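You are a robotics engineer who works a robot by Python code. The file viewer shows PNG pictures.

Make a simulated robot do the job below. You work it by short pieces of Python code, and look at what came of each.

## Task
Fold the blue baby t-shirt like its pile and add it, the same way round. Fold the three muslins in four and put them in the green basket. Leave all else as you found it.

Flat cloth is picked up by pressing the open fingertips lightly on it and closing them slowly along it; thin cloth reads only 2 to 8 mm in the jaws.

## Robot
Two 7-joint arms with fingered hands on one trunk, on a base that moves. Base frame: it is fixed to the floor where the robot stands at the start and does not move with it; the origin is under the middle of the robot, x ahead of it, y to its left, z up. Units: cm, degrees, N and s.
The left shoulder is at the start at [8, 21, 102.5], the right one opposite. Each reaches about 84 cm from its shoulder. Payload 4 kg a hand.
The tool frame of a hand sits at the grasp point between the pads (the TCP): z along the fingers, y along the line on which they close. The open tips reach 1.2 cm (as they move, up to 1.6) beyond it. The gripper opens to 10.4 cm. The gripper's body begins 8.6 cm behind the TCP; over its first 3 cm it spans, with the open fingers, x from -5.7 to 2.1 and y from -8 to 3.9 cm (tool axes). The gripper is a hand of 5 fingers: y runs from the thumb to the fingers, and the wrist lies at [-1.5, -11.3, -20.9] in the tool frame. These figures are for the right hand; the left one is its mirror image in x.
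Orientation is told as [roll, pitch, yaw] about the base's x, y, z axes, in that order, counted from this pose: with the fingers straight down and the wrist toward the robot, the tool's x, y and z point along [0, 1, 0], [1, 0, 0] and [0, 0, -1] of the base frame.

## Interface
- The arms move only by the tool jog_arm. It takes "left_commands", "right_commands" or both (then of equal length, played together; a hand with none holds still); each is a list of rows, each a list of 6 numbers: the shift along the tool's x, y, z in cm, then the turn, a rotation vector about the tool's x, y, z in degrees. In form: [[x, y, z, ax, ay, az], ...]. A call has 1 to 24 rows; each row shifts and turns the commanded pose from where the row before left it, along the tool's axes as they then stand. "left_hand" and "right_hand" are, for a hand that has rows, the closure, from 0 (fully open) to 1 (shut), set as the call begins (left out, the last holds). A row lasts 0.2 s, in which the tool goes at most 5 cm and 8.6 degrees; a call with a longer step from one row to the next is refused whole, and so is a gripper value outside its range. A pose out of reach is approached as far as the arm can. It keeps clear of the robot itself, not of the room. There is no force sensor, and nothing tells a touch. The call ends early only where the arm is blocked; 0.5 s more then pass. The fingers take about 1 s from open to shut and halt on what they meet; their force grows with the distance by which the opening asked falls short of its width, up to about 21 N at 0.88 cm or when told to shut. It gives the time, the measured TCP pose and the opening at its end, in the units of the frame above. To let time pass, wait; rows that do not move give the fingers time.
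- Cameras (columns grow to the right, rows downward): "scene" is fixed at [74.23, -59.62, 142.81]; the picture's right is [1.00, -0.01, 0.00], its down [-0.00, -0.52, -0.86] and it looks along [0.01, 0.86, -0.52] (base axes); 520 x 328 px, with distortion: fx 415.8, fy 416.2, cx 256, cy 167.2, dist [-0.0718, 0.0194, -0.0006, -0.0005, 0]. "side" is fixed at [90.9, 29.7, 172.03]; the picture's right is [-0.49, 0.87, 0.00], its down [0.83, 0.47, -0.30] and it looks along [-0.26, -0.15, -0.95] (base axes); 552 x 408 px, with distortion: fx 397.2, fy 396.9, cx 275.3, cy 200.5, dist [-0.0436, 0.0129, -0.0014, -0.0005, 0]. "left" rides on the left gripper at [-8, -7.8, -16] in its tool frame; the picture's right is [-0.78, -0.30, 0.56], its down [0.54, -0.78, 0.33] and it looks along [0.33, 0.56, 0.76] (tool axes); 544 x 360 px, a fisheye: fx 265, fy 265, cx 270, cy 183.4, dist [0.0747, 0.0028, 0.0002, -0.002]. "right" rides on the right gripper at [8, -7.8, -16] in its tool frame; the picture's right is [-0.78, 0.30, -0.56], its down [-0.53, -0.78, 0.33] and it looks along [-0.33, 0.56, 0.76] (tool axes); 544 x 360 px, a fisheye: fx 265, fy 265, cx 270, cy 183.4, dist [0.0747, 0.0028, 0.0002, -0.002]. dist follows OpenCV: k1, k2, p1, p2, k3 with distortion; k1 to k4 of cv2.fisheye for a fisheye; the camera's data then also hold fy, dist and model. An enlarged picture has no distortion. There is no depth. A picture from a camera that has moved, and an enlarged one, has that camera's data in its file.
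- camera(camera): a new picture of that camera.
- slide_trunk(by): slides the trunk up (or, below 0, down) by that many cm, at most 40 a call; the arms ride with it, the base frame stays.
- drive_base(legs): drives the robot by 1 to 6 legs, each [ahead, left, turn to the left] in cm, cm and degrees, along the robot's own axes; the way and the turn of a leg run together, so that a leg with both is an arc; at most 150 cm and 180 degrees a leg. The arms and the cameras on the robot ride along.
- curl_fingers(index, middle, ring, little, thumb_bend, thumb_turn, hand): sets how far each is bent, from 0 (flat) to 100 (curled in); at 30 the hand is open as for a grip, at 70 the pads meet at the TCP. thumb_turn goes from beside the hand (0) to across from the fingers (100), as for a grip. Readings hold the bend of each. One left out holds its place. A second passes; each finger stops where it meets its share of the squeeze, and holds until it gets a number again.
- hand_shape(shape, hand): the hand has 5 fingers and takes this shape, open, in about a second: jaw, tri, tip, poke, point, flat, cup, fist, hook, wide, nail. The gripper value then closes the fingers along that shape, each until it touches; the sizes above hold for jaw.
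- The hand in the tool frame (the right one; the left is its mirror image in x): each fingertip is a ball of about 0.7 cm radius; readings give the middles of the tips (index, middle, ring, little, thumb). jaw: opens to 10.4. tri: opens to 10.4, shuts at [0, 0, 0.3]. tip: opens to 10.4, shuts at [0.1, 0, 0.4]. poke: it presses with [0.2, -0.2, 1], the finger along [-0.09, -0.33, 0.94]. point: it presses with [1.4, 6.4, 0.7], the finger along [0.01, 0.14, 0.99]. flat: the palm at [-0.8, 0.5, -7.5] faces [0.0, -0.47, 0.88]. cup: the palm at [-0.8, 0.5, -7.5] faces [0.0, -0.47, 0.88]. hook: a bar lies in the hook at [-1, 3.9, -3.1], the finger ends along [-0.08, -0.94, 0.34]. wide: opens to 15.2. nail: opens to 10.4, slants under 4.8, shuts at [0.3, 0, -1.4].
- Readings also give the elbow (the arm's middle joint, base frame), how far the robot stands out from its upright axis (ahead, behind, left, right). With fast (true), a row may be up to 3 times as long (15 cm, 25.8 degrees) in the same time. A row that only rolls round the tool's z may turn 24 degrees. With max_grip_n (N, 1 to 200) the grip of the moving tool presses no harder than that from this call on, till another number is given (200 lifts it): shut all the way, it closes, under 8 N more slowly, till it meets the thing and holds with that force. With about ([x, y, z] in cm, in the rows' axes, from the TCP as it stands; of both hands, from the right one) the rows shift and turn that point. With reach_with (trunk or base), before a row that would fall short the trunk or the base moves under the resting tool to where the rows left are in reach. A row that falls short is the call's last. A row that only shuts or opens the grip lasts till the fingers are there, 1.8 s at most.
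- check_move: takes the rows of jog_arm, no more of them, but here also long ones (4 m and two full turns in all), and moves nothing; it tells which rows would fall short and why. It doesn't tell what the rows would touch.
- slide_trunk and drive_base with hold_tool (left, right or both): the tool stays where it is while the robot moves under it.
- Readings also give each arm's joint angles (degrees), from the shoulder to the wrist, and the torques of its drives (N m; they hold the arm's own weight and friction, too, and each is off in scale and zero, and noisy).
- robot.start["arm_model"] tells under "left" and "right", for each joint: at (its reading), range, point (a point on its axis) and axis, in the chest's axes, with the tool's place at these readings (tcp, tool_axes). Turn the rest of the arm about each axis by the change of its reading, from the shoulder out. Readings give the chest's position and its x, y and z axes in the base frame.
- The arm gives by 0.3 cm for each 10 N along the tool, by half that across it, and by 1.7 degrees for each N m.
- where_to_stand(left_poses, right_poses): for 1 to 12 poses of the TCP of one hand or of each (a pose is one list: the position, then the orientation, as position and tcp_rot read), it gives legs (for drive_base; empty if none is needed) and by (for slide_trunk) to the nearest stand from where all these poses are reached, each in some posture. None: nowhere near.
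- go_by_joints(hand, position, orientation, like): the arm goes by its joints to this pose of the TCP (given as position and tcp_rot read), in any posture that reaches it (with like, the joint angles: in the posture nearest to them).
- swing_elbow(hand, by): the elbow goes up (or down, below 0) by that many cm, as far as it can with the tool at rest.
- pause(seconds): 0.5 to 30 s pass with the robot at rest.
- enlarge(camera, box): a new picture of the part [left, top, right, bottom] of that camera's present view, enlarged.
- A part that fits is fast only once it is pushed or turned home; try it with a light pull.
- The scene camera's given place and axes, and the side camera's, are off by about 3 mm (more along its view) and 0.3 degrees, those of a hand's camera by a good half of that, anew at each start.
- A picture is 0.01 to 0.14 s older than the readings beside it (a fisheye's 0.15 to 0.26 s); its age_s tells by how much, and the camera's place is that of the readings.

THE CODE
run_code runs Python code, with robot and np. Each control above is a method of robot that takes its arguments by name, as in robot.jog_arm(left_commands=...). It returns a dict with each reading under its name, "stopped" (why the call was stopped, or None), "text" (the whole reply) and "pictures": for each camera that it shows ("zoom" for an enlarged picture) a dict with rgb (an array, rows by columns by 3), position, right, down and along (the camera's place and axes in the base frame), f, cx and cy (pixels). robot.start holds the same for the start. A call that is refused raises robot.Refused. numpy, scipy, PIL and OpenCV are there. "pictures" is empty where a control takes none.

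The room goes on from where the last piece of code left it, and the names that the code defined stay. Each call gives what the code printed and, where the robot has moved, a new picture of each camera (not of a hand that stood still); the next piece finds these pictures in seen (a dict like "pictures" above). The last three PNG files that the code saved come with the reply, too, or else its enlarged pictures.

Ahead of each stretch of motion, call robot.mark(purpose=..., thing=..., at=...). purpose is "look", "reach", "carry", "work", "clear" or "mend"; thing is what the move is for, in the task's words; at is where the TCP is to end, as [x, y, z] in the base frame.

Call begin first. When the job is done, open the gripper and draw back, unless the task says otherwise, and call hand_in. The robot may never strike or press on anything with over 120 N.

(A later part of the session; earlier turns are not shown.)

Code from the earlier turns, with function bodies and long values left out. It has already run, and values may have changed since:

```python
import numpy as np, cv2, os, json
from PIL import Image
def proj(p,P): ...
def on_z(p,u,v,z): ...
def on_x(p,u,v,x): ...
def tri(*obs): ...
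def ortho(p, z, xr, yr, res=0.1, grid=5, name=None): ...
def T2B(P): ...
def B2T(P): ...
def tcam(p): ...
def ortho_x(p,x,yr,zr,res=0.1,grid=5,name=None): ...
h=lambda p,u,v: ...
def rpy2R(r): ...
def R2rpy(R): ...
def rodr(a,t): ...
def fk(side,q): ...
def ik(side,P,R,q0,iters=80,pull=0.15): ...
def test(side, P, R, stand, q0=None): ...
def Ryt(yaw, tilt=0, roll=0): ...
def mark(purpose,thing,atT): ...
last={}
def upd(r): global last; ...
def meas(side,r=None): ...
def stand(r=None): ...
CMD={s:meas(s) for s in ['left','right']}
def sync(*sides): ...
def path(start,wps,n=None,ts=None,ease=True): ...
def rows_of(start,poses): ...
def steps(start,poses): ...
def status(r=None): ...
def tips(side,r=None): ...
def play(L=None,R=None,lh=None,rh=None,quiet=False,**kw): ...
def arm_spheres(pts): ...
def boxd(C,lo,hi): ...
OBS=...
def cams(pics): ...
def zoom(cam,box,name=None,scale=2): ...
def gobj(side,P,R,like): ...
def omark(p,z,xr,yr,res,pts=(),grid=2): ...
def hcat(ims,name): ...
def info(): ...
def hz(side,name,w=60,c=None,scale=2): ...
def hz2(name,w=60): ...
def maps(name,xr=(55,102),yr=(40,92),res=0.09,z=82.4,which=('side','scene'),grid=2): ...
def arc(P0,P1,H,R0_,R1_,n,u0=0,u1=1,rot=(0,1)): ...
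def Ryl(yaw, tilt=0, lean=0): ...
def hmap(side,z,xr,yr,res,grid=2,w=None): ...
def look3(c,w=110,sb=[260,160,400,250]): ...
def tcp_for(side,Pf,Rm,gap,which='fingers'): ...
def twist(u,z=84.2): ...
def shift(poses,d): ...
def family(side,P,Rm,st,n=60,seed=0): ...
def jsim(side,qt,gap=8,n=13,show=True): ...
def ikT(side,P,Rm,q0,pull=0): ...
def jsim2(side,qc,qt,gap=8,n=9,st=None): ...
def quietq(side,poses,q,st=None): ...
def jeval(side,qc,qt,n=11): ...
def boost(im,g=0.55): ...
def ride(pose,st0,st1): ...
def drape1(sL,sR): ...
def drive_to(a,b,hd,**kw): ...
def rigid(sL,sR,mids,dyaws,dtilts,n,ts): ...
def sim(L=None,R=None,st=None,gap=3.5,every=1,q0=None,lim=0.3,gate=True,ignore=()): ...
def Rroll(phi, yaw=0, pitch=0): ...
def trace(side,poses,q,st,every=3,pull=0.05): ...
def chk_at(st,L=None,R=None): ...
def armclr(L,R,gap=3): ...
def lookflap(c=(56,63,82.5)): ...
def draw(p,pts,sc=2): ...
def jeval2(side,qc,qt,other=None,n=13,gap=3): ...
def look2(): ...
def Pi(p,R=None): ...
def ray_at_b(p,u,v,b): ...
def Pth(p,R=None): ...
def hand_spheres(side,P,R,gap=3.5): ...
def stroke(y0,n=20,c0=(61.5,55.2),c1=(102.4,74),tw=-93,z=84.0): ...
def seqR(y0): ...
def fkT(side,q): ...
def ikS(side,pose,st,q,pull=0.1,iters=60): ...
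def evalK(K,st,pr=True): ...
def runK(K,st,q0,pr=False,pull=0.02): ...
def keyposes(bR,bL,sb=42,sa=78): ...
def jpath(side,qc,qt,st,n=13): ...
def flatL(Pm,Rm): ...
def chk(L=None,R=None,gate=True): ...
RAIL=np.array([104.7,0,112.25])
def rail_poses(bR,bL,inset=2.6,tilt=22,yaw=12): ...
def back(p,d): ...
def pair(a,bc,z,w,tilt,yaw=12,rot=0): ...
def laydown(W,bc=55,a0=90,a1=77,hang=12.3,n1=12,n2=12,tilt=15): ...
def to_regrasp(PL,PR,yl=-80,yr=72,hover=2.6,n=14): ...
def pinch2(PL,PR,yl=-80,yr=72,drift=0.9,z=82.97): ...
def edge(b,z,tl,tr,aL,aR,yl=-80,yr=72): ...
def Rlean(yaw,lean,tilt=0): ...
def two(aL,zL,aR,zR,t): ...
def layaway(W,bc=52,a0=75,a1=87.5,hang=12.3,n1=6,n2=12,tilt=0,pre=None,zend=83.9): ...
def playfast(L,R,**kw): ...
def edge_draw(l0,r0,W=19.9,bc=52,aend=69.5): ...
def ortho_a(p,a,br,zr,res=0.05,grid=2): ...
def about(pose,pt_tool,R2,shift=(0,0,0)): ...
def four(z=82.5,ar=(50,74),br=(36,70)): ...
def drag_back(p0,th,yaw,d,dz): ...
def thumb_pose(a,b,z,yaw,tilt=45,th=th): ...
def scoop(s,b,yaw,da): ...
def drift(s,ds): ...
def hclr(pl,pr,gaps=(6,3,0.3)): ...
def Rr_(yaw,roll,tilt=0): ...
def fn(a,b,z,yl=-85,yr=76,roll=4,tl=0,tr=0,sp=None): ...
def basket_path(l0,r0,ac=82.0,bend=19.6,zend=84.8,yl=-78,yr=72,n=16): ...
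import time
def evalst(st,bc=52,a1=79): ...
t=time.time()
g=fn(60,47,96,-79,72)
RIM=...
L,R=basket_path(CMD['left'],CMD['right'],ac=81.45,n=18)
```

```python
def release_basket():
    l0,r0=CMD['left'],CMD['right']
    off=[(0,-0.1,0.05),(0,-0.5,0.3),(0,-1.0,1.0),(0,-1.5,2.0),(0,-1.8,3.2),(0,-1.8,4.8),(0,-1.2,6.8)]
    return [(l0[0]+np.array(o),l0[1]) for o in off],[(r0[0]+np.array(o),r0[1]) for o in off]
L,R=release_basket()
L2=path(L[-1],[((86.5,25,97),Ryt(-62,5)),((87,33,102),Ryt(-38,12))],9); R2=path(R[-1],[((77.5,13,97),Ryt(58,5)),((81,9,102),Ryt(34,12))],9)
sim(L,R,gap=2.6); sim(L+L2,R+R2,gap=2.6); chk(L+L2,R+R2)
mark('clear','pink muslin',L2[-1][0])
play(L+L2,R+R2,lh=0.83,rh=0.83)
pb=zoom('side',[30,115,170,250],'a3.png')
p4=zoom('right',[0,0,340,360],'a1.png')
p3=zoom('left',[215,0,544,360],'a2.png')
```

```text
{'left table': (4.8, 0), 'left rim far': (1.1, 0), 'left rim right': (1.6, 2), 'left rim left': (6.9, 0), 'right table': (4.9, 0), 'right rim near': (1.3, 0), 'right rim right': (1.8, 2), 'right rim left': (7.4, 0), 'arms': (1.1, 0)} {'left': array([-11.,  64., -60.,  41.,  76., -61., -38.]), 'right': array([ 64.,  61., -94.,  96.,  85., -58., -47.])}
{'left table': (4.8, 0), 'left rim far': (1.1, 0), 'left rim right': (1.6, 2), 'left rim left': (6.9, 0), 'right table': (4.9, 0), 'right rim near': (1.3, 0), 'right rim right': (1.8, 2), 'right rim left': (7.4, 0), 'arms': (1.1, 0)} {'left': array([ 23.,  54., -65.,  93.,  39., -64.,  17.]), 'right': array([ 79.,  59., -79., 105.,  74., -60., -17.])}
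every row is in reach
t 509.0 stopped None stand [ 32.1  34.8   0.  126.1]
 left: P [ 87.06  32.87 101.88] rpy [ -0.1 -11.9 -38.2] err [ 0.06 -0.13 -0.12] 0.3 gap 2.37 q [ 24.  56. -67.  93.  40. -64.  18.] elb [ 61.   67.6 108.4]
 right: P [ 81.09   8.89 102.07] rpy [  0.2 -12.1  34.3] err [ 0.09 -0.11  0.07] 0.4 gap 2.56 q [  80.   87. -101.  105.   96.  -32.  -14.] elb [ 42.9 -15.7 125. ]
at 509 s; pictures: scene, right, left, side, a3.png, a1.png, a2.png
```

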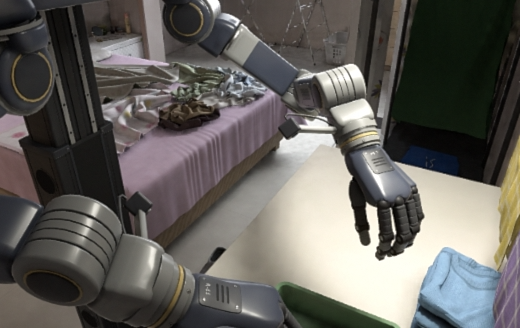

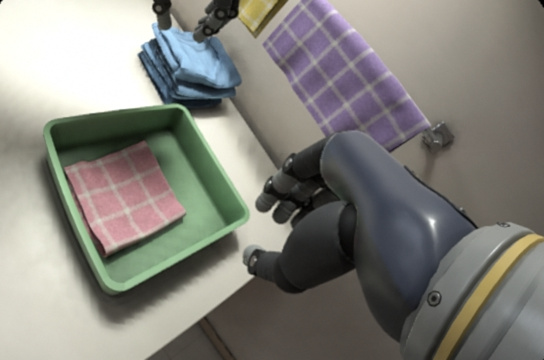

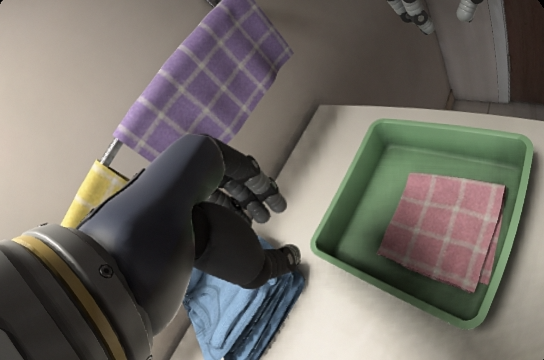

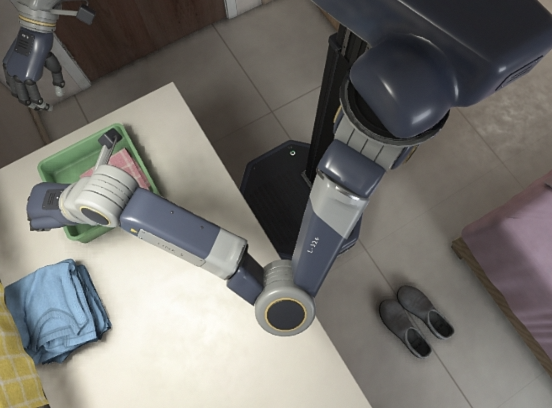

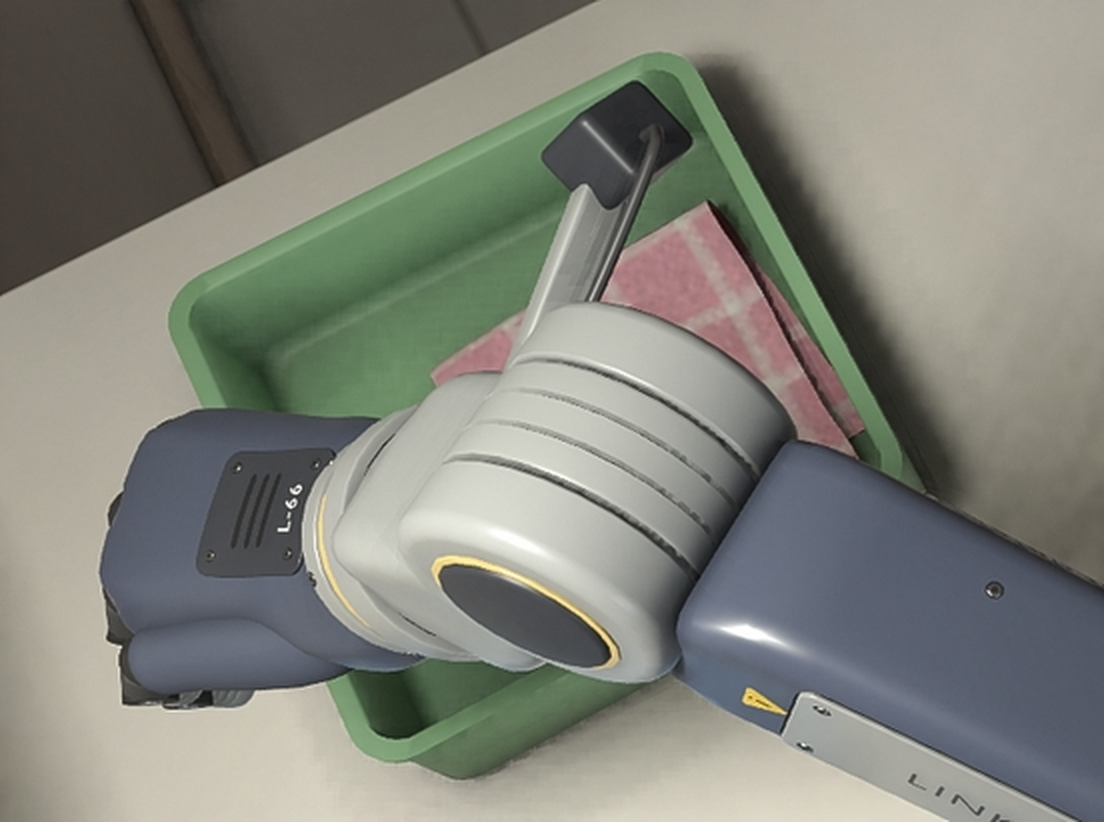

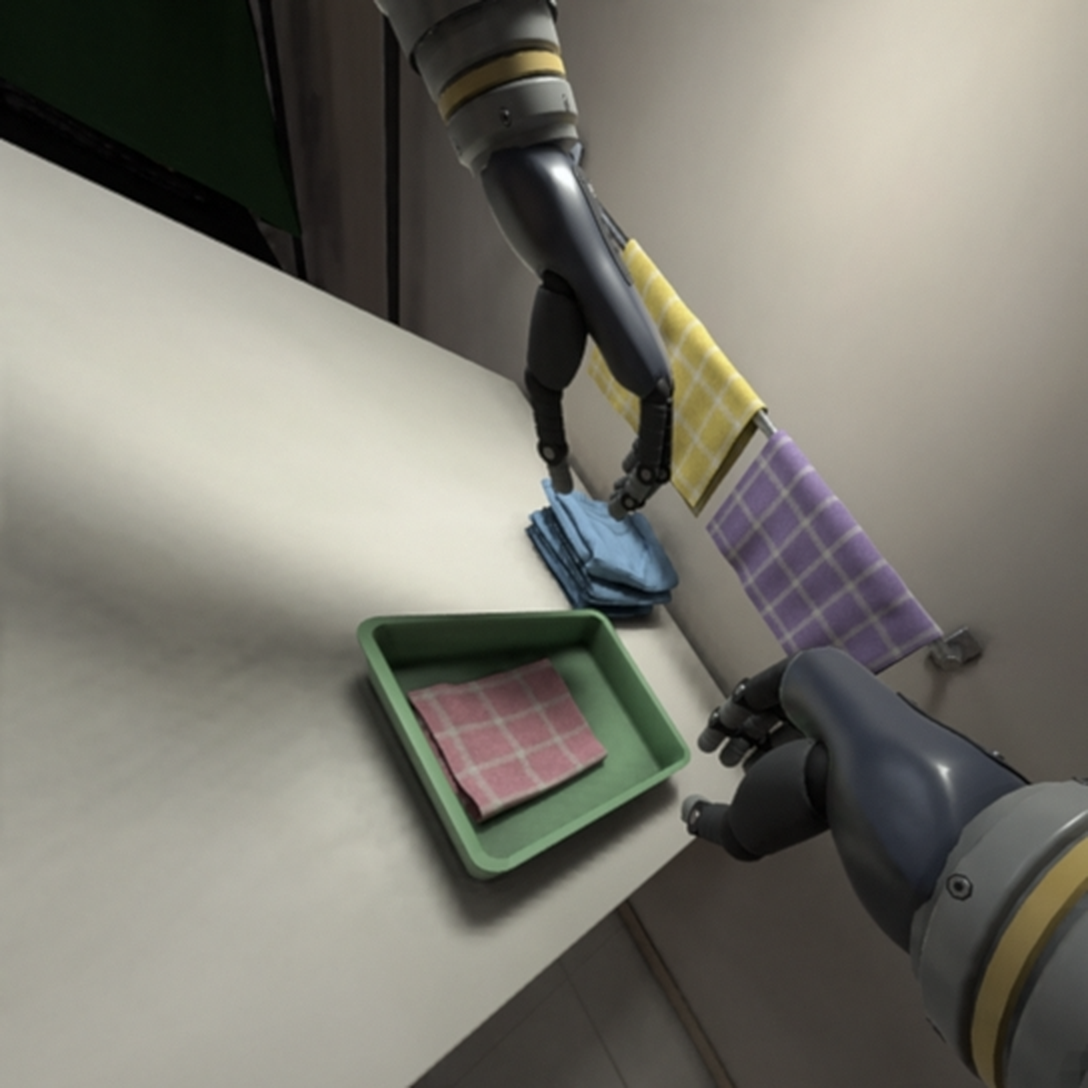

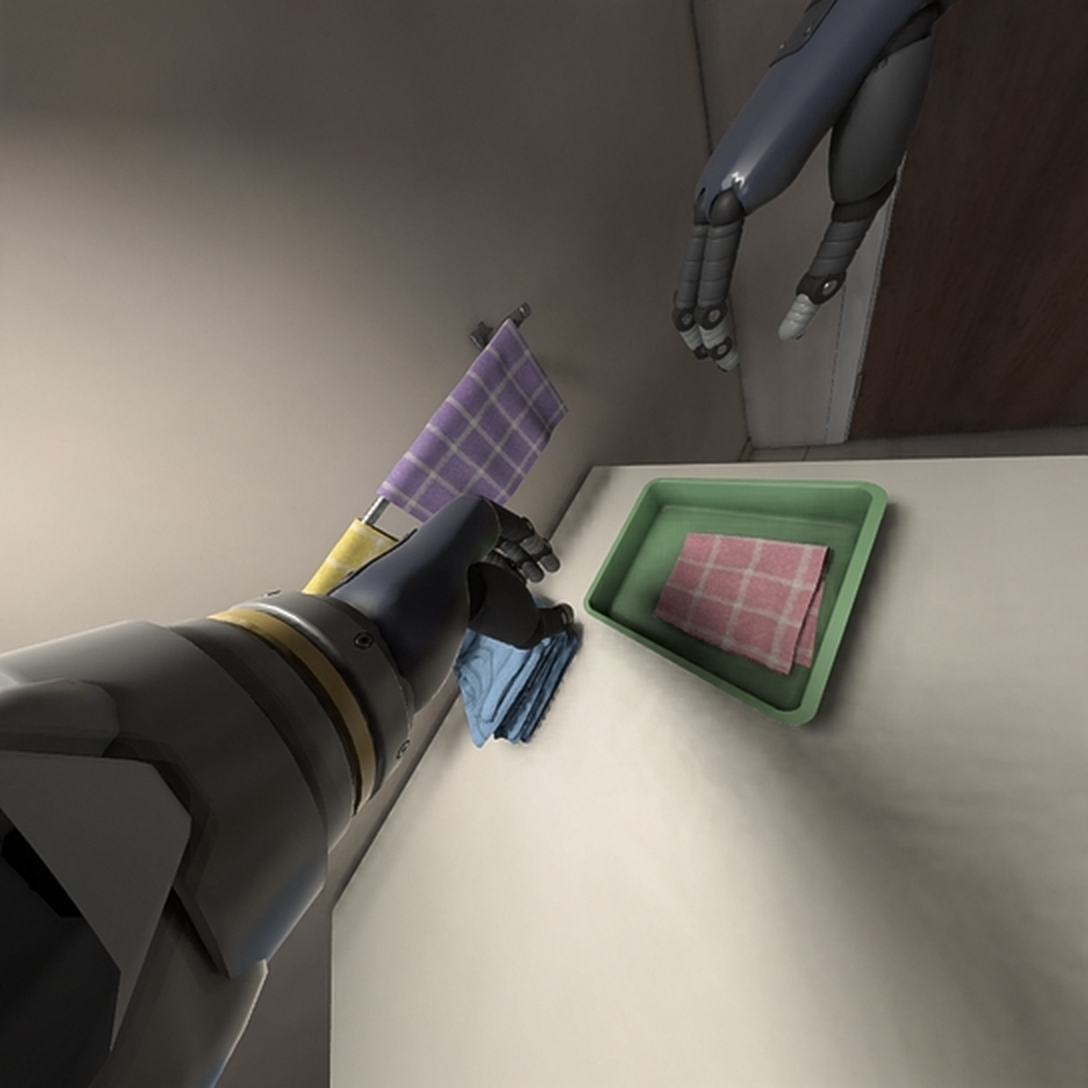

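```python
pl=zoom('left',[90,0,310,190],'a2.png'); pr=zoom('right',[250,0,460,200],'a1.png')
print(tri(h(p3,378,492),h(p4,779,433)),tri(h(p3,512,321),h(p4,941,634)), 'yellow R end',tri(h(p3,357,519),h(p4,764,409)))
G=rail_poses(9,34)
A={s:path(CMD[s],[(back(G[s],5.5)[0]+[-7,0,-2],Ryt(-18 if s=='left' else 18,20)),back(G[s],5.5)],12) for s in G}
sim(A['left'],A['right'],gap=4,gate=False); chk(A['left'],A['right'],gate=False)
Image.fromarray(np.hstack([ortho(p3,83,(70,96),(9,35),0.05,2),ortho(p4,83,(70,96),(9,35),0.05,2)])).save('o.png')
```

```text
(array([103.7,  32.9, 112.6]), [0.08, 0.08]) (array([103.9,   8.1, 112.6]), [0.25, 0.25]) yellow R end (array([104.2,  36.2, 112.7]), [0.02, 0.02])
{'left wall': (7.8, 11), 'left rail': (3.8, 9), 'left muslins': (3.2, 11), 'right wall': (7.8, 11), 'right rail': (3.7, 9), 'right muslins': (3.2, 11), 'arms': (4.7, 11)} {'left': array([  4.,  81., -58.,  63.,  29., -66.,  39.]), 'right': array([ 44.,  88., -72.,  72.,  66., -49.,  18.])}
every row is in reach
at 509 s; pictures: scene, side, a2.png, a1.png, o.png
```

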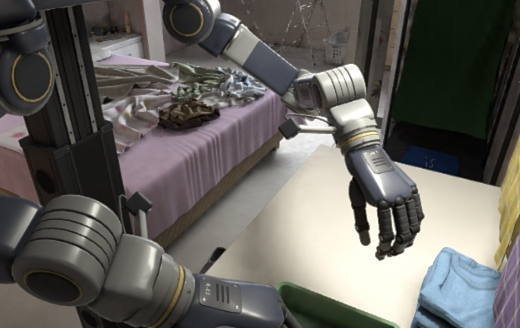

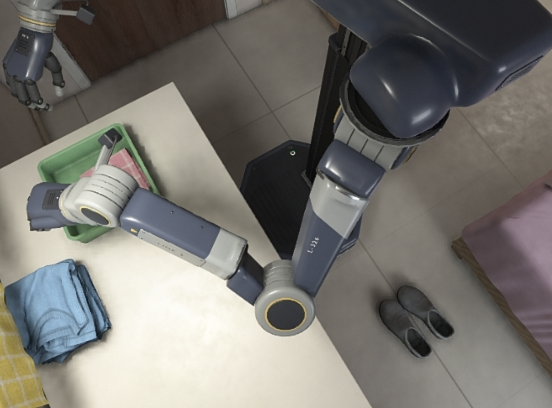

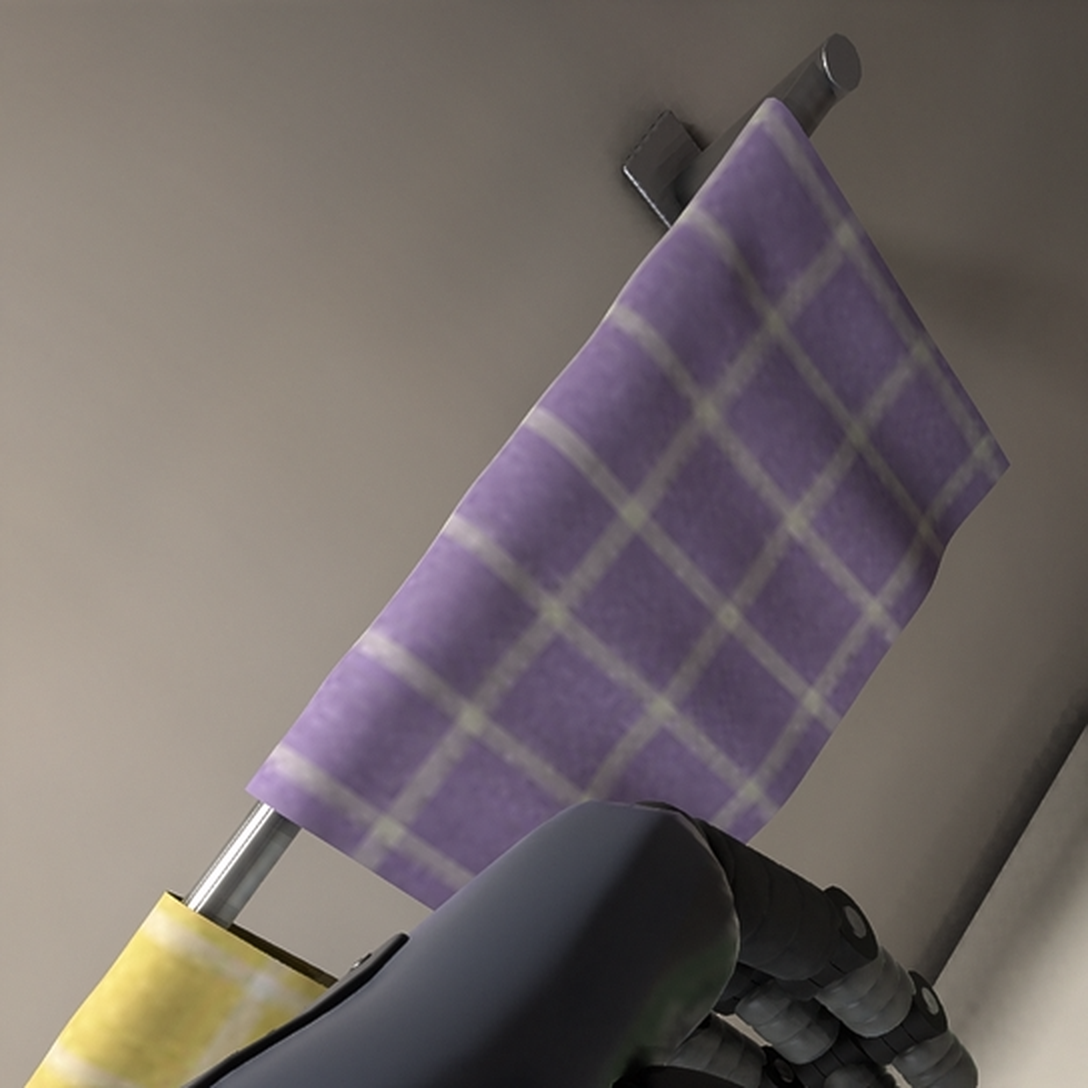

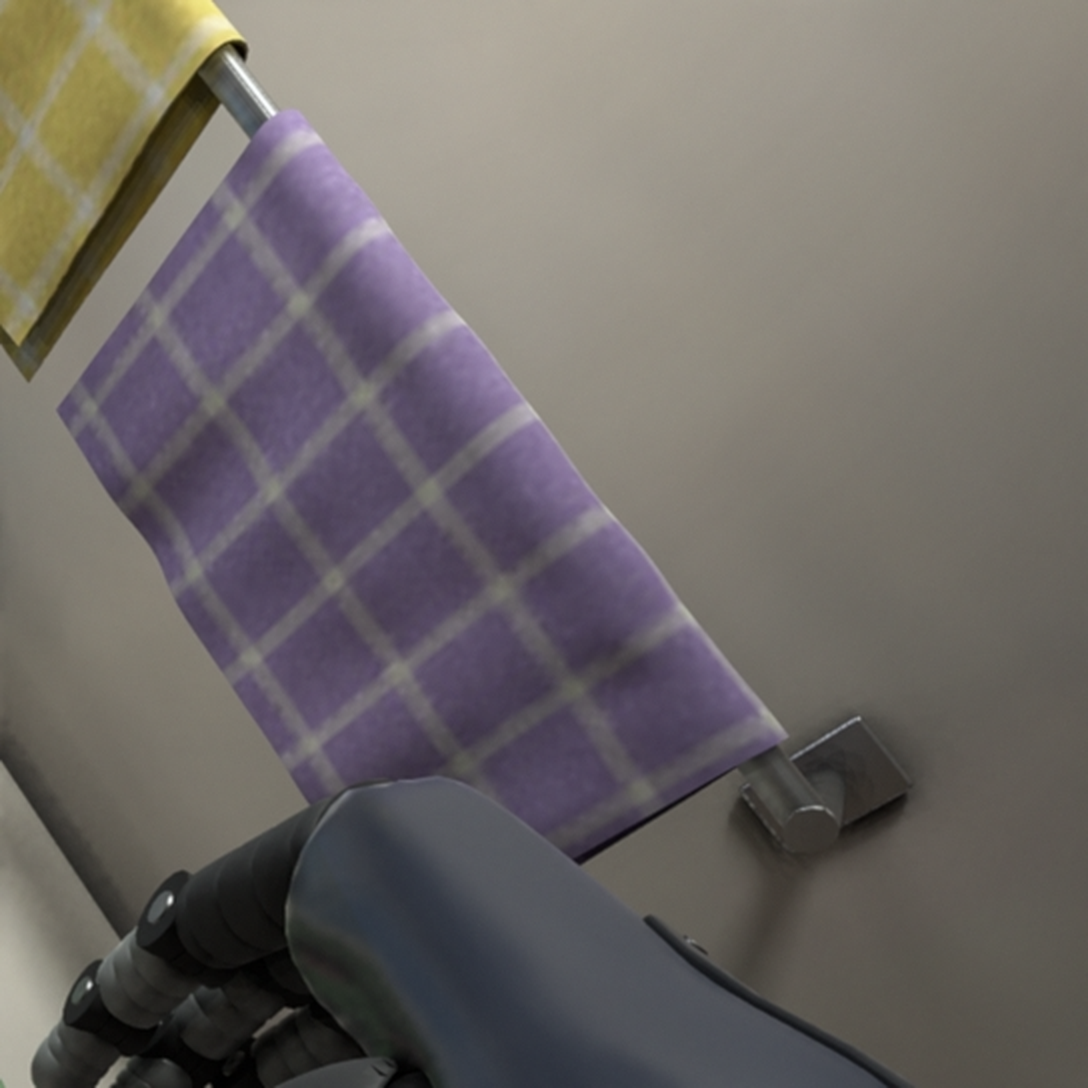

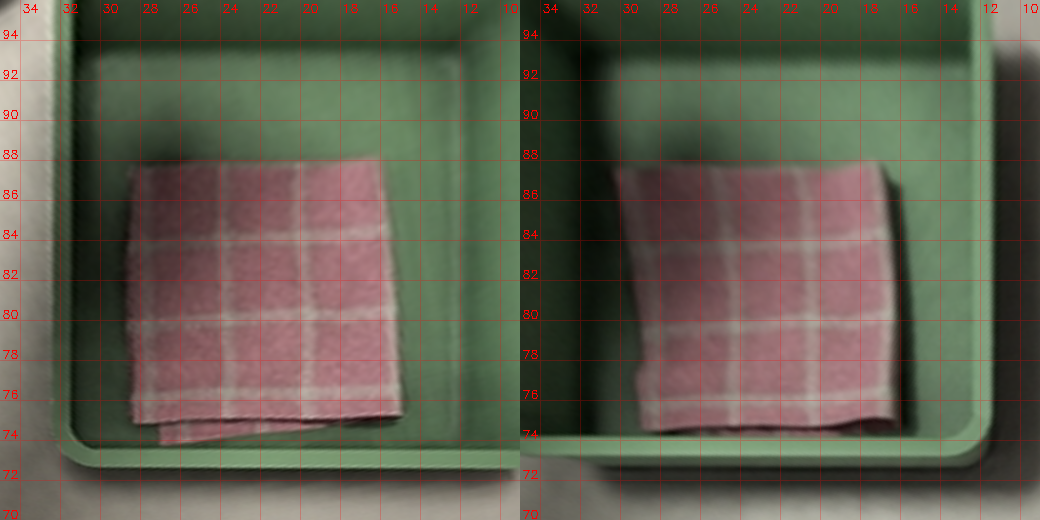

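```python
print(tri(h(pl,248,790),h(pr,292,110)),tri(h(pl,772,98),h(pr,787,738)),'rail end',tri(h(pl,843,65),h(pr,810,830)))
print('mid',tri(h(pl,553,610),h(pr,365,396)),tri(h(pl,635,513),h(pr,428,491)),'hem',tri(h(pl,815,703),h(pr,247,662)))
G=rail_poses(8.5,33.2); W=G['left'][0][1]-G['right'][0][1]; bc=(G['left'][0][1]+G['right'][0][1])/2; print(W,bc)
A={s:path(CMD[s],[(back(G[s],5.5)[0]+[-7,0,-2],Ryt(-18 if s=='left' else 18,20)),back(G[s],5.5)],12) for s in G}
for j,s in enumerate(('left','right')):
    seq=A[s]+path(A[s][-1],[G[s]],3)
    seq+=path(G[s],[pair(102.8,bc,121.5,W,27)[j],pair(99.5,bc,124,W,32)[j],pair(95.5,bc+2,122.5,W,32)[j],pair(90,40,108,W,22)[j],pair(89.5,50.5,97,W,15)[j],pair(77,50.5,83.9,W,13,15)[j]],24)
    trace(s,seq,np.array(last[s+'_joint angles']),stand(),every=4,pull=0.01)
```

```text
(array([103.9,  33. , 112.8]), [0.06, 0.06]) (array([104.3,   7.9, 112.8]), [0.09, 0.09]) rail end (array([104. ,   5.3, 111.9]), [0.09, 0.09])
mid (array([103.4,  24.4, 109.7]), [0.04, 0.04]) (array([103.4,  20.6, 109.5]), [0.06, 0.06]) hem (array([103.4,  20.8, 101.4]), [0.05, 0.05])
19.570096581205725 20.85
   l 0 [ 87.3  32.8 103.4] q [ 23.  57. -66.  93.  39. -65.  20.] mg 50 err 0.0 elb [ 62.  67. 109.] wr [ 76.  43. 121.]
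   l 4 [ 90.9  31.5 111.6] q [ 14.  67. -59.  89.  34. -72.  32.] mg 43 err 0.0 elb [ 66.  64. 114.] wr [ 76.  40. 128.]
   l 8 [ 97.7  31.1 116.7] q [  7.  76. -56.  75.  29. -72.  39.] mg 43 err 0.0 elb [ 68.  61. 118.] wr [ 81.  37. 132.]
   l 12 [103.1  30.9 116.3] q [  2.  79. -56.  60.  26. -64.  39.] mg 45 err 0.0 elb [ 69.  58. 119.] wr [ 85.  36. 131.]
   l 16 [104.2  30.6 116.9] q [  1.  79. -56.  58.  25. -61.  39.] mg 45 err 0.0 elb [ 69.  58. 119.] wr [ 86.  36. 131.]
   l 20 [ 98.   31.  123.7] q [  6.  80. -56.  79.  20. -72.  46.] mg 43 err 0.0 elb [ 69.  61. 120.] wr [ 78.  37. 135.]
   l 24 [ 91.7  40.5 116.2] q [ 26.  65. -59. 102.  23. -76.  42.] mg 39 err 0.0 elb [ 63.  69. 113.] wr [ 73.  46. 130.]
   l 28 [ 89.8  53.2 105.2] q [ 53.  50. -68. 105.  31. -63.  23.] mg 42 err 0.0 elb [ 52.  75. 106.] wr [ 73.  58. 121.]
   l 32 [88.8 60.3 94.6] q [ 67.  42. -76.  95.  38. -52.   4.] mg 40 err 0.0 elb [ 46.  75. 104.] wr [ 73.  65. 112.]
   l 36 [80.8 60.3 86.6] q [ 96.  28. -99. 100.  37. -45. -12.] mg 11 err 0.0 elb [ 36.  70. 100.] wr [ 66.  66. 104.]
   l 38 [77.  60.3 83.9] q [ 107.   35. -116.  102.   37.  -36.   -7.] mg 0 err 0.1 elb [ 33.  72. 102.] wr [ 62.  66. 102.]
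   r 0 [ 81.8   9.2 103.3] q [  78.   89. -100.  105.   94.  -32.  -10.] mg 29 err 0.0 elb [ 44. -16. 126.] wr [ 69.  -1. 121.]
   r 4 [ 88.1  10.2 110.9] q [ 69.  97. -93.  99.  90. -33.   8.] mg 27 err 0.0 elb [ 49. -15. 130.] wr [ 74.   2. 128.]
   r 8 [ 97.2  10.6 116.4] q [ 55. 102. -91.  83.  84. -35.  20.] mg 22 err 0.0 elb [ 55. -12. 132.] wr [ 80.   4. 132.]
   r 12 [103.1  10.8 116.3] q [ 46. 100. -92.  70.  80. -34.  23.] mg 24 err 0.0 elb [ 59.  -9. 131.] wr [ 85.   5. 131.]
   r 16 [104.2  11.1 116.9] q [ 44.  99. -92.  69.  78. -33.  23.] mg 25 err 0.0 elb [ 60.  -9. 131.] wr [ 86.   6. 131.]
   r 20 [ 98.   11.4 123.7] q [ 57. 104. -86.  88.  68. -33.  40.] mg 20 err 0.0 elb [ 54. -12. 133.] wr [ 78.   6. 135.]
   r 24 [ 91.7  20.9 116.2] q [ 50.  98. -88. 105.  43. -49.  65.] mg 26 err 0.0 elb [ 57. -10. 130.] wr [ 73.  15. 130.]
   r 28 [ 89.8  33.6 105.2] q [ 25.  86. -97.  98.  29. -63.  79.] mg 38 err 0.0 elb [ 66.  -1. 124.] wr [ 73.  28. 121.]
   r 32 [88.8 40.7 94.6] q [  10.   74. -102.   83.   22.  -61.   85.] mg 45 err 0.0 elb [ 68.   7. 119.] wr [ 73.  36. 112.]
   r 36 [80.8 40.7 86.6] q [  11.   63. -111.   88.    8.  -65.   94.] mg 36 err 0.0 elb [ 66.   7. 113.] wr [ 66.  35. 104.]
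   r 38 [77.  40.7 83.9] q [  12.   58. -114.   90.    2.  -68.   98.] mg 33 err 0.0 elb [ 65.   7. 111.] wr [ 62.  35. 102.]
at 509 s; pictures: none, as the robot has not moved
```

```python
RAIL0=RAIL.copy() if 'RAIL0' not in globals() else RAIL0
RAIL=np.array([104.3,0,112.15]); print(RAIL0)
G=rail_poses(8.3,33.1)
A={s:path(CMD[s],[(back(G[s],5.0)[0]+[-7,0,-1.5],Ryt(-18 if s=='left' else 18,20)),back(G[s],5.0)],12) for s in G}
sim(A['left'],A['right'],gap=4); chk(A['left'],A['right'])
mark('reach','purple muslin',G['left'][0])
play(A['left'],A['right'],lh=0.735,rh=0.735)
pl=zoom('left',[215,20,544,350],'a2.png'); pr=zoom('right',[10,0,340,330],'a1.png')
```

```text
[104.7   0.  112.2]
{'left rail': (3.4, 10), 'left muslins': (3.1, 11), 'right rail': (3.3, 10), 'right muslins': (3.1, 11), 'arms': (4.5, 11)} {'left': array([  3.,  80., -59.,  62.,  28., -65.,  41.]), 'right': array([ 45.,  87., -73.,  72.,  66., -48.,  17.])}
every row is in reach
t 512.0 stopped None stand [ 32.   34.8   0.  126. ]
 left: P [102.32  30.79 117.12] rpy [  0.3 -22.  -12.3] err [ 0.02 -0.13 -0.08] 0.3 gap 3.7 q [  2.  80. -56.  63.  27. -67.  39.] elb [ 68.9  58.6 119.4]
 right: P [102.29  10.55 117.19] rpy [ -0.  -21.9  12.2] err [-0.01  0.07 -0.01] 0.2 gap 3.94 q [ 48.  99. -88.  73.  79. -38.  22.] elb [ 58.1  -9.4 130.3]
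at 512 s; pictures: scene, right, left, side, a2.png, a1.png
```

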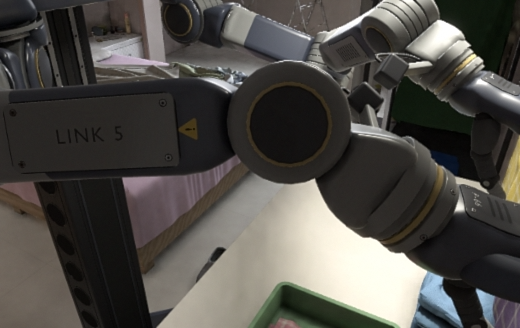

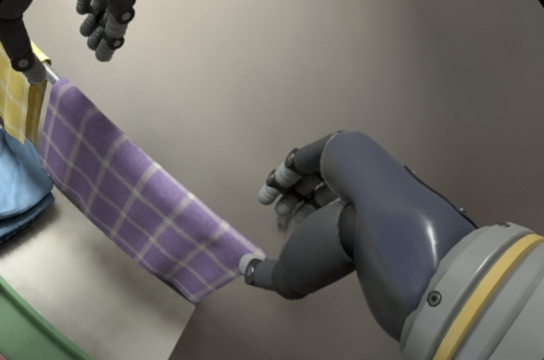

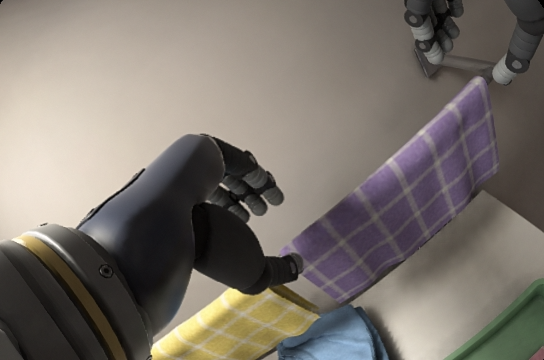

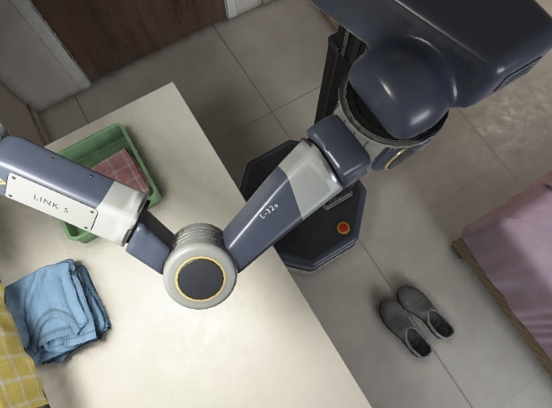

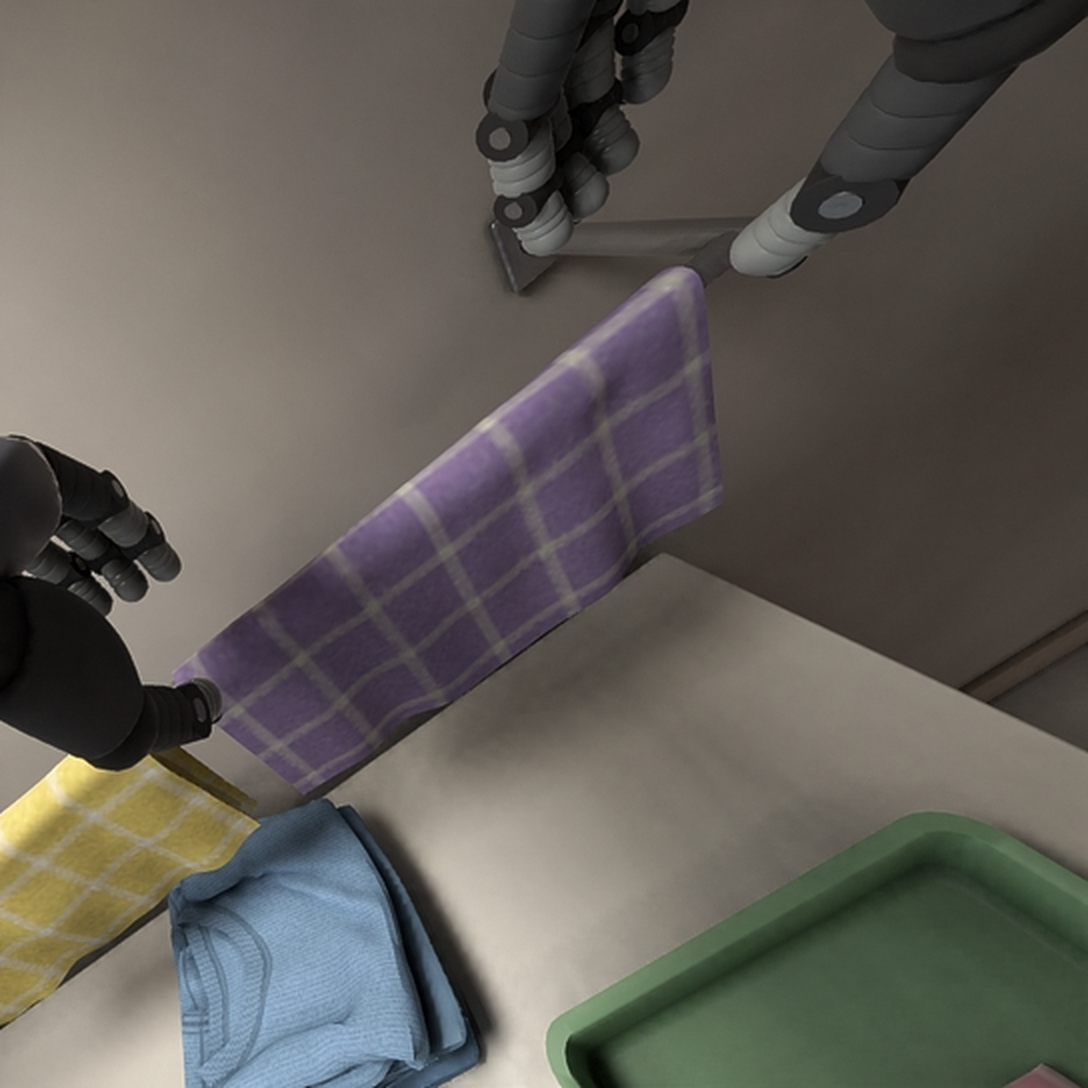

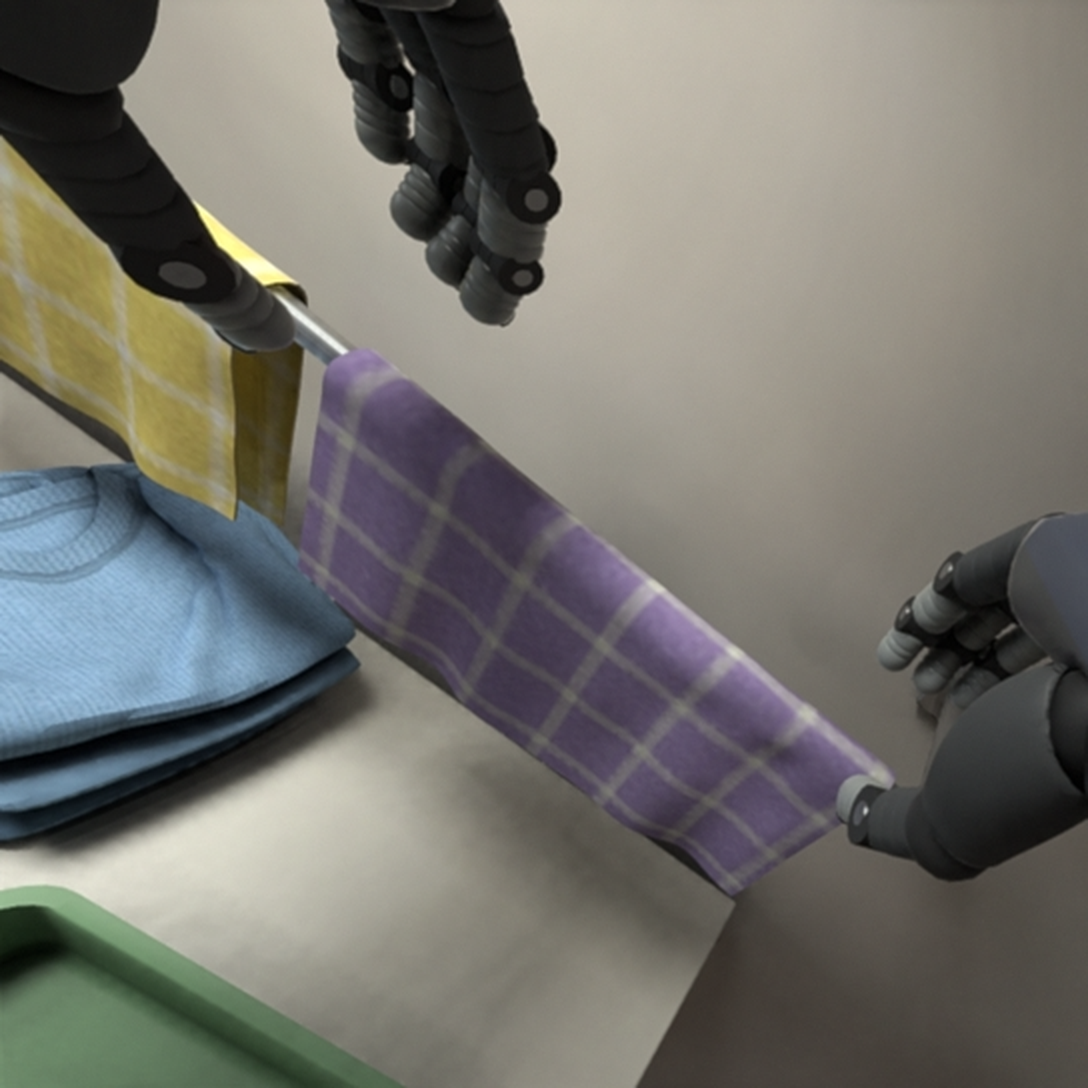

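```python
for nm,a,b in [('top c',(410,490),(652,587)),('top r1',(490,425),(733,652)),('top r2',(575,357),(808,714)),('top r3',(678,280),(880,775)),('top l1',(332,548),(570,517)),('f c',(445,552),(603,645)),('f l2',(298,662),(441,511)),('f l3',(230,712),(343,435)),('f r2',(603,425),(756,764))]:
    print(nm,tri(h(pl,*a),h(pr,*b)))
print(tips('left').round(1),tips('right').round(1))
```

```text
top c (array([104.2,  20.4, 113.4]), [0.05, 0.05])
top r1 (array([104.5,  16.5, 113.2]), [0.06, 0.06])
top r2 (array([104.7,  12.5, 112.9]), [0.05, 0.05])
top r3 (array([104.4,   8.5, 113. ]), [0.1, 0.1])
top l1 (array([104.1,  24.2, 113.7]), [0.01, 0.01])
f c (array([103.7,  20.7, 109.8]), [0.02, 0.02])
f l2 (array([103.8,  28.4, 110. ]), [0.02, 0.02])
f l3 (array([103.3,  32.1, 110.6]), [0.03, 0.03])
f r2 (array([104.1,  12.6, 109.4]), [0.08, 0.08])
[[104.8  29.7 117.7]
 [105.2  31.3 117.8]
 [105.5  33.  118.1]
 [105.4  34.5 119.5]
 [ 99.9  31.3 115.8]] [[104.7  11.7 117.8]
 [105.1  10.  117.8]
 [105.4   8.5 118.2]
 [105.3   6.9 119.3]
 [ 99.9  10.1 115.8]]
at 512 s; pictures: none, as the robot has not moved
```

```python
RAIL=np.array([104.45,0,112.25])
G=rail_poses(8.1,33.05)
def rail_take(G):
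    L=path(CMD['left'],[G['left']],5); R=path(CMD['right'],[G['right']],5)
    chk(L,R); play(L,R,quiet=True)
    play([G['left']]*5,[G['right']]*5,lh=1.0,rh=1.0,max_grip_n=5,quiet=True)
    print('gaps',last['left_finger_gap'],last['right_finger_gap'],tips('left').round(1)[[0,1,4]],tips('right').round(1)[[0,1,4]])
    ds=[.3,.6,.9,1.25,1.7,2.4,3.2,4]; u=np.array([-0.15,0,1])
    play([(G['left'][0]+d*u,G['left'][1]) for d in ds],[(G['right'][0]+d*u,G['right'][1]) for d in ds],max_grip_n=10)
mark('reach','purple muslin',G['left'][0])
rail_take(G)
pl=zoom('left',[215,20,544,350],'a2.png'); pr=zoom('right',[10,0,340,330],'a1.png')
```

```text
every row is in reach
gaps 0.27 0.43 [[105.8  29.5 113. ]
 [105.9  31.3 112.9]
 [103.5  30.6 112.2]] [[105.4  11.5 113.1]
 [105.7   9.8 113.1]
 [103.5  10.7 112.4]]
t 518.0 stopped None stand [ 32.2  34.7   0.  126. ]
 left: P [103.76  30.43 116.56] rpy [  0.2 -21.9 -12.3] err [ 0.08 -0.06 -0.11] 0.3 gap 0.02 q [  0.  80. -57.  58.  27. -64.  38.] elb [ 69.3  57.6 120.1]
 right: P [103.78  10.78 116.62] rpy [  0.  -21.8  12.1] err [ 0.09  0.11 -0.05] 0.2 gap 0.0 q [ 45.  98. -88.  69.  80. -37.  20.] elb [ 59.3  -8.8 129.8]
at 519 s; pictures: scene, right, left, side, a2.png, a1.png
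```

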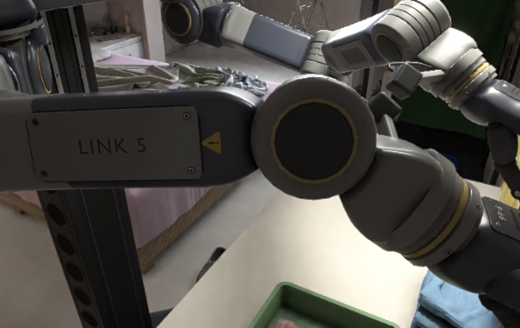

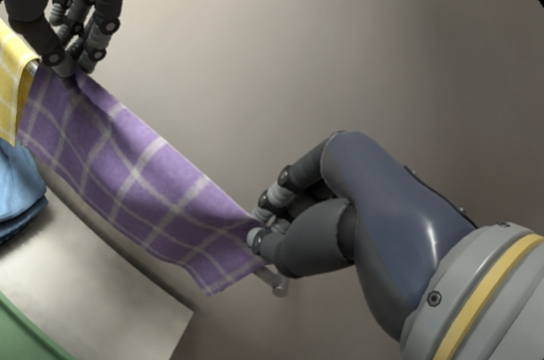

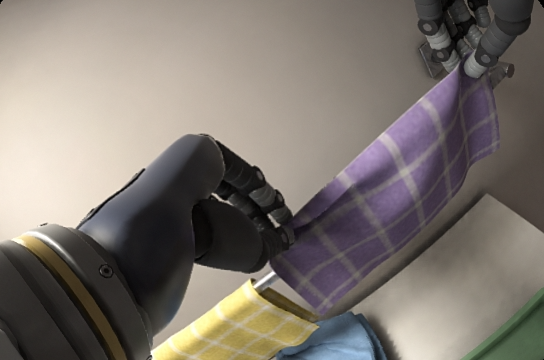

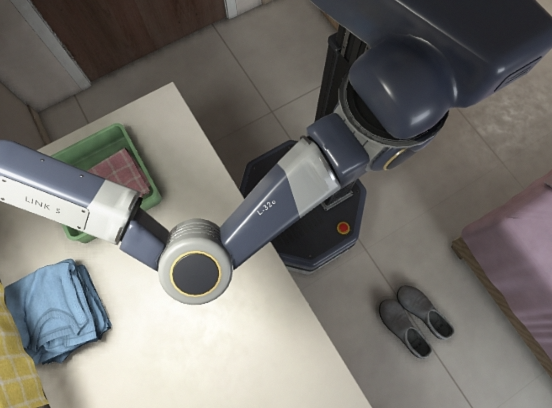

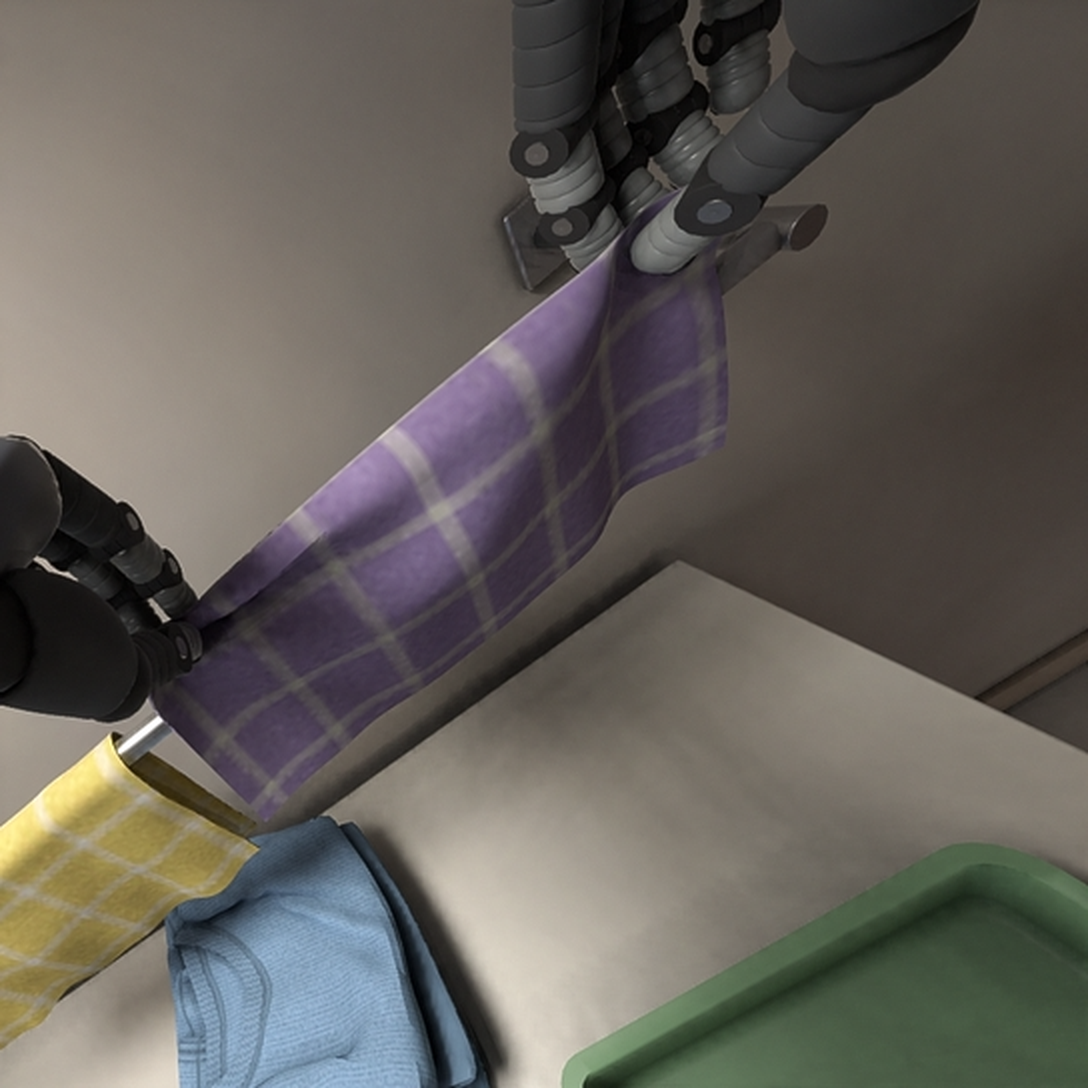

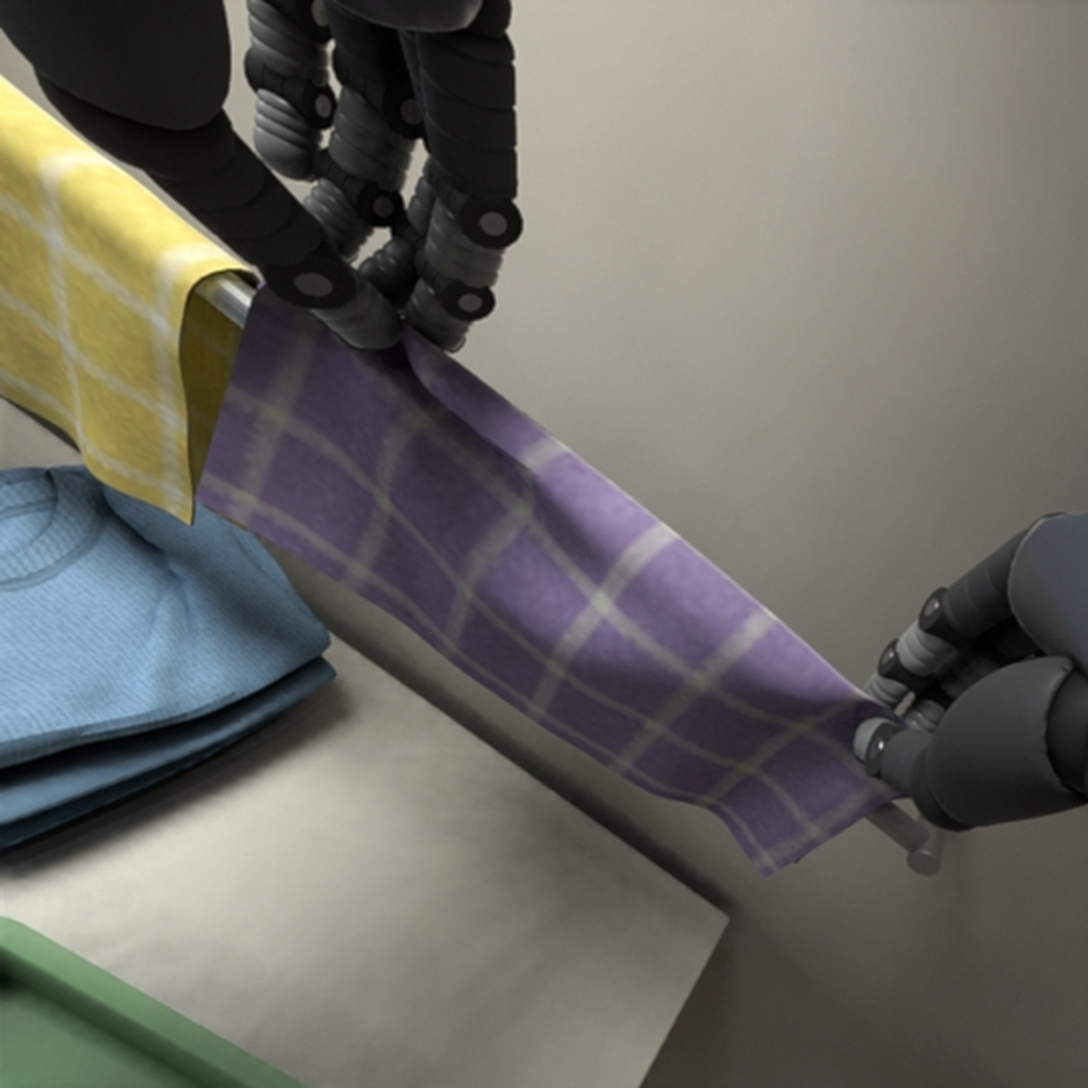

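```python
OBS['muslins']=((102.5,36,100.3),(106.2,62,113.5))
W=19.8; bc=20.6
G=[pair(102.6,bc,121.5,W,27),pair(99.3,bc,124,W,32),pair(95.3,bc+0.5,122.5,W,31),pair(91.3,bc+8,116.5,W,26),pair(89.5,43,106,W,19),pair(89.6,50.5,98.6,W,14,12)]
L=path(CMD['left'],[g[0] for g in G],24); R=path(CMD['right'],[g[1] for g in G],24)
print(steps(CMD['left'],L))
sim(L,R,gap=0.5); chk(L,R)
mark('carry','purple muslin',L[-1][0])
play(L,R)
p2=zoom('scene',[340,150,450,310],'a2.png')
p3=zoom('left',[215,20,544,350],'a3.png')
p4=zoom('right',[10,0,340,330],'a1.png')
```

```text
(np.float64(3.05), np.float64(2.46))
{'left wall': (7.6, 0), 'left rail': (3.1, 0), 'left muslins': (4.7, 0), 'right wall': (7.6, 0), 'right rail': (3.1, 0), 'arms': (3.0, 23)} {'left': array([ 64.,  51., -75.,  96.,  42., -55.,  11.]), 'right': array([ 10.,  66., -83.,  84.,  19., -69.,  67.])}
every row is in reach
t 524.6 stopped None stand [ 32.1  35.    0.  126.1]
 left: P [89.72 60.26 98.53] rpy [  0.  -14.2 -12.1] err [ 0.12 -0.14 -0.07] 0.2 gap 0.02 q [ 62.  48. -71.  97.  40. -58.   9.] elb [ 48.   76.2 105.3]
 right: P [89.64 40.65 98.66] rpy [ -0.2 -14.   12.3] err [0.04 0.05 0.06] 0.3 gap 0.0 q [ 11.  77. -96.  84.  28. -64.  78.] elb [ 68.1   6.6 119.8]
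at 525 s; pictures: scene, right, left, side, a2.png, a3.png, a1.png
```

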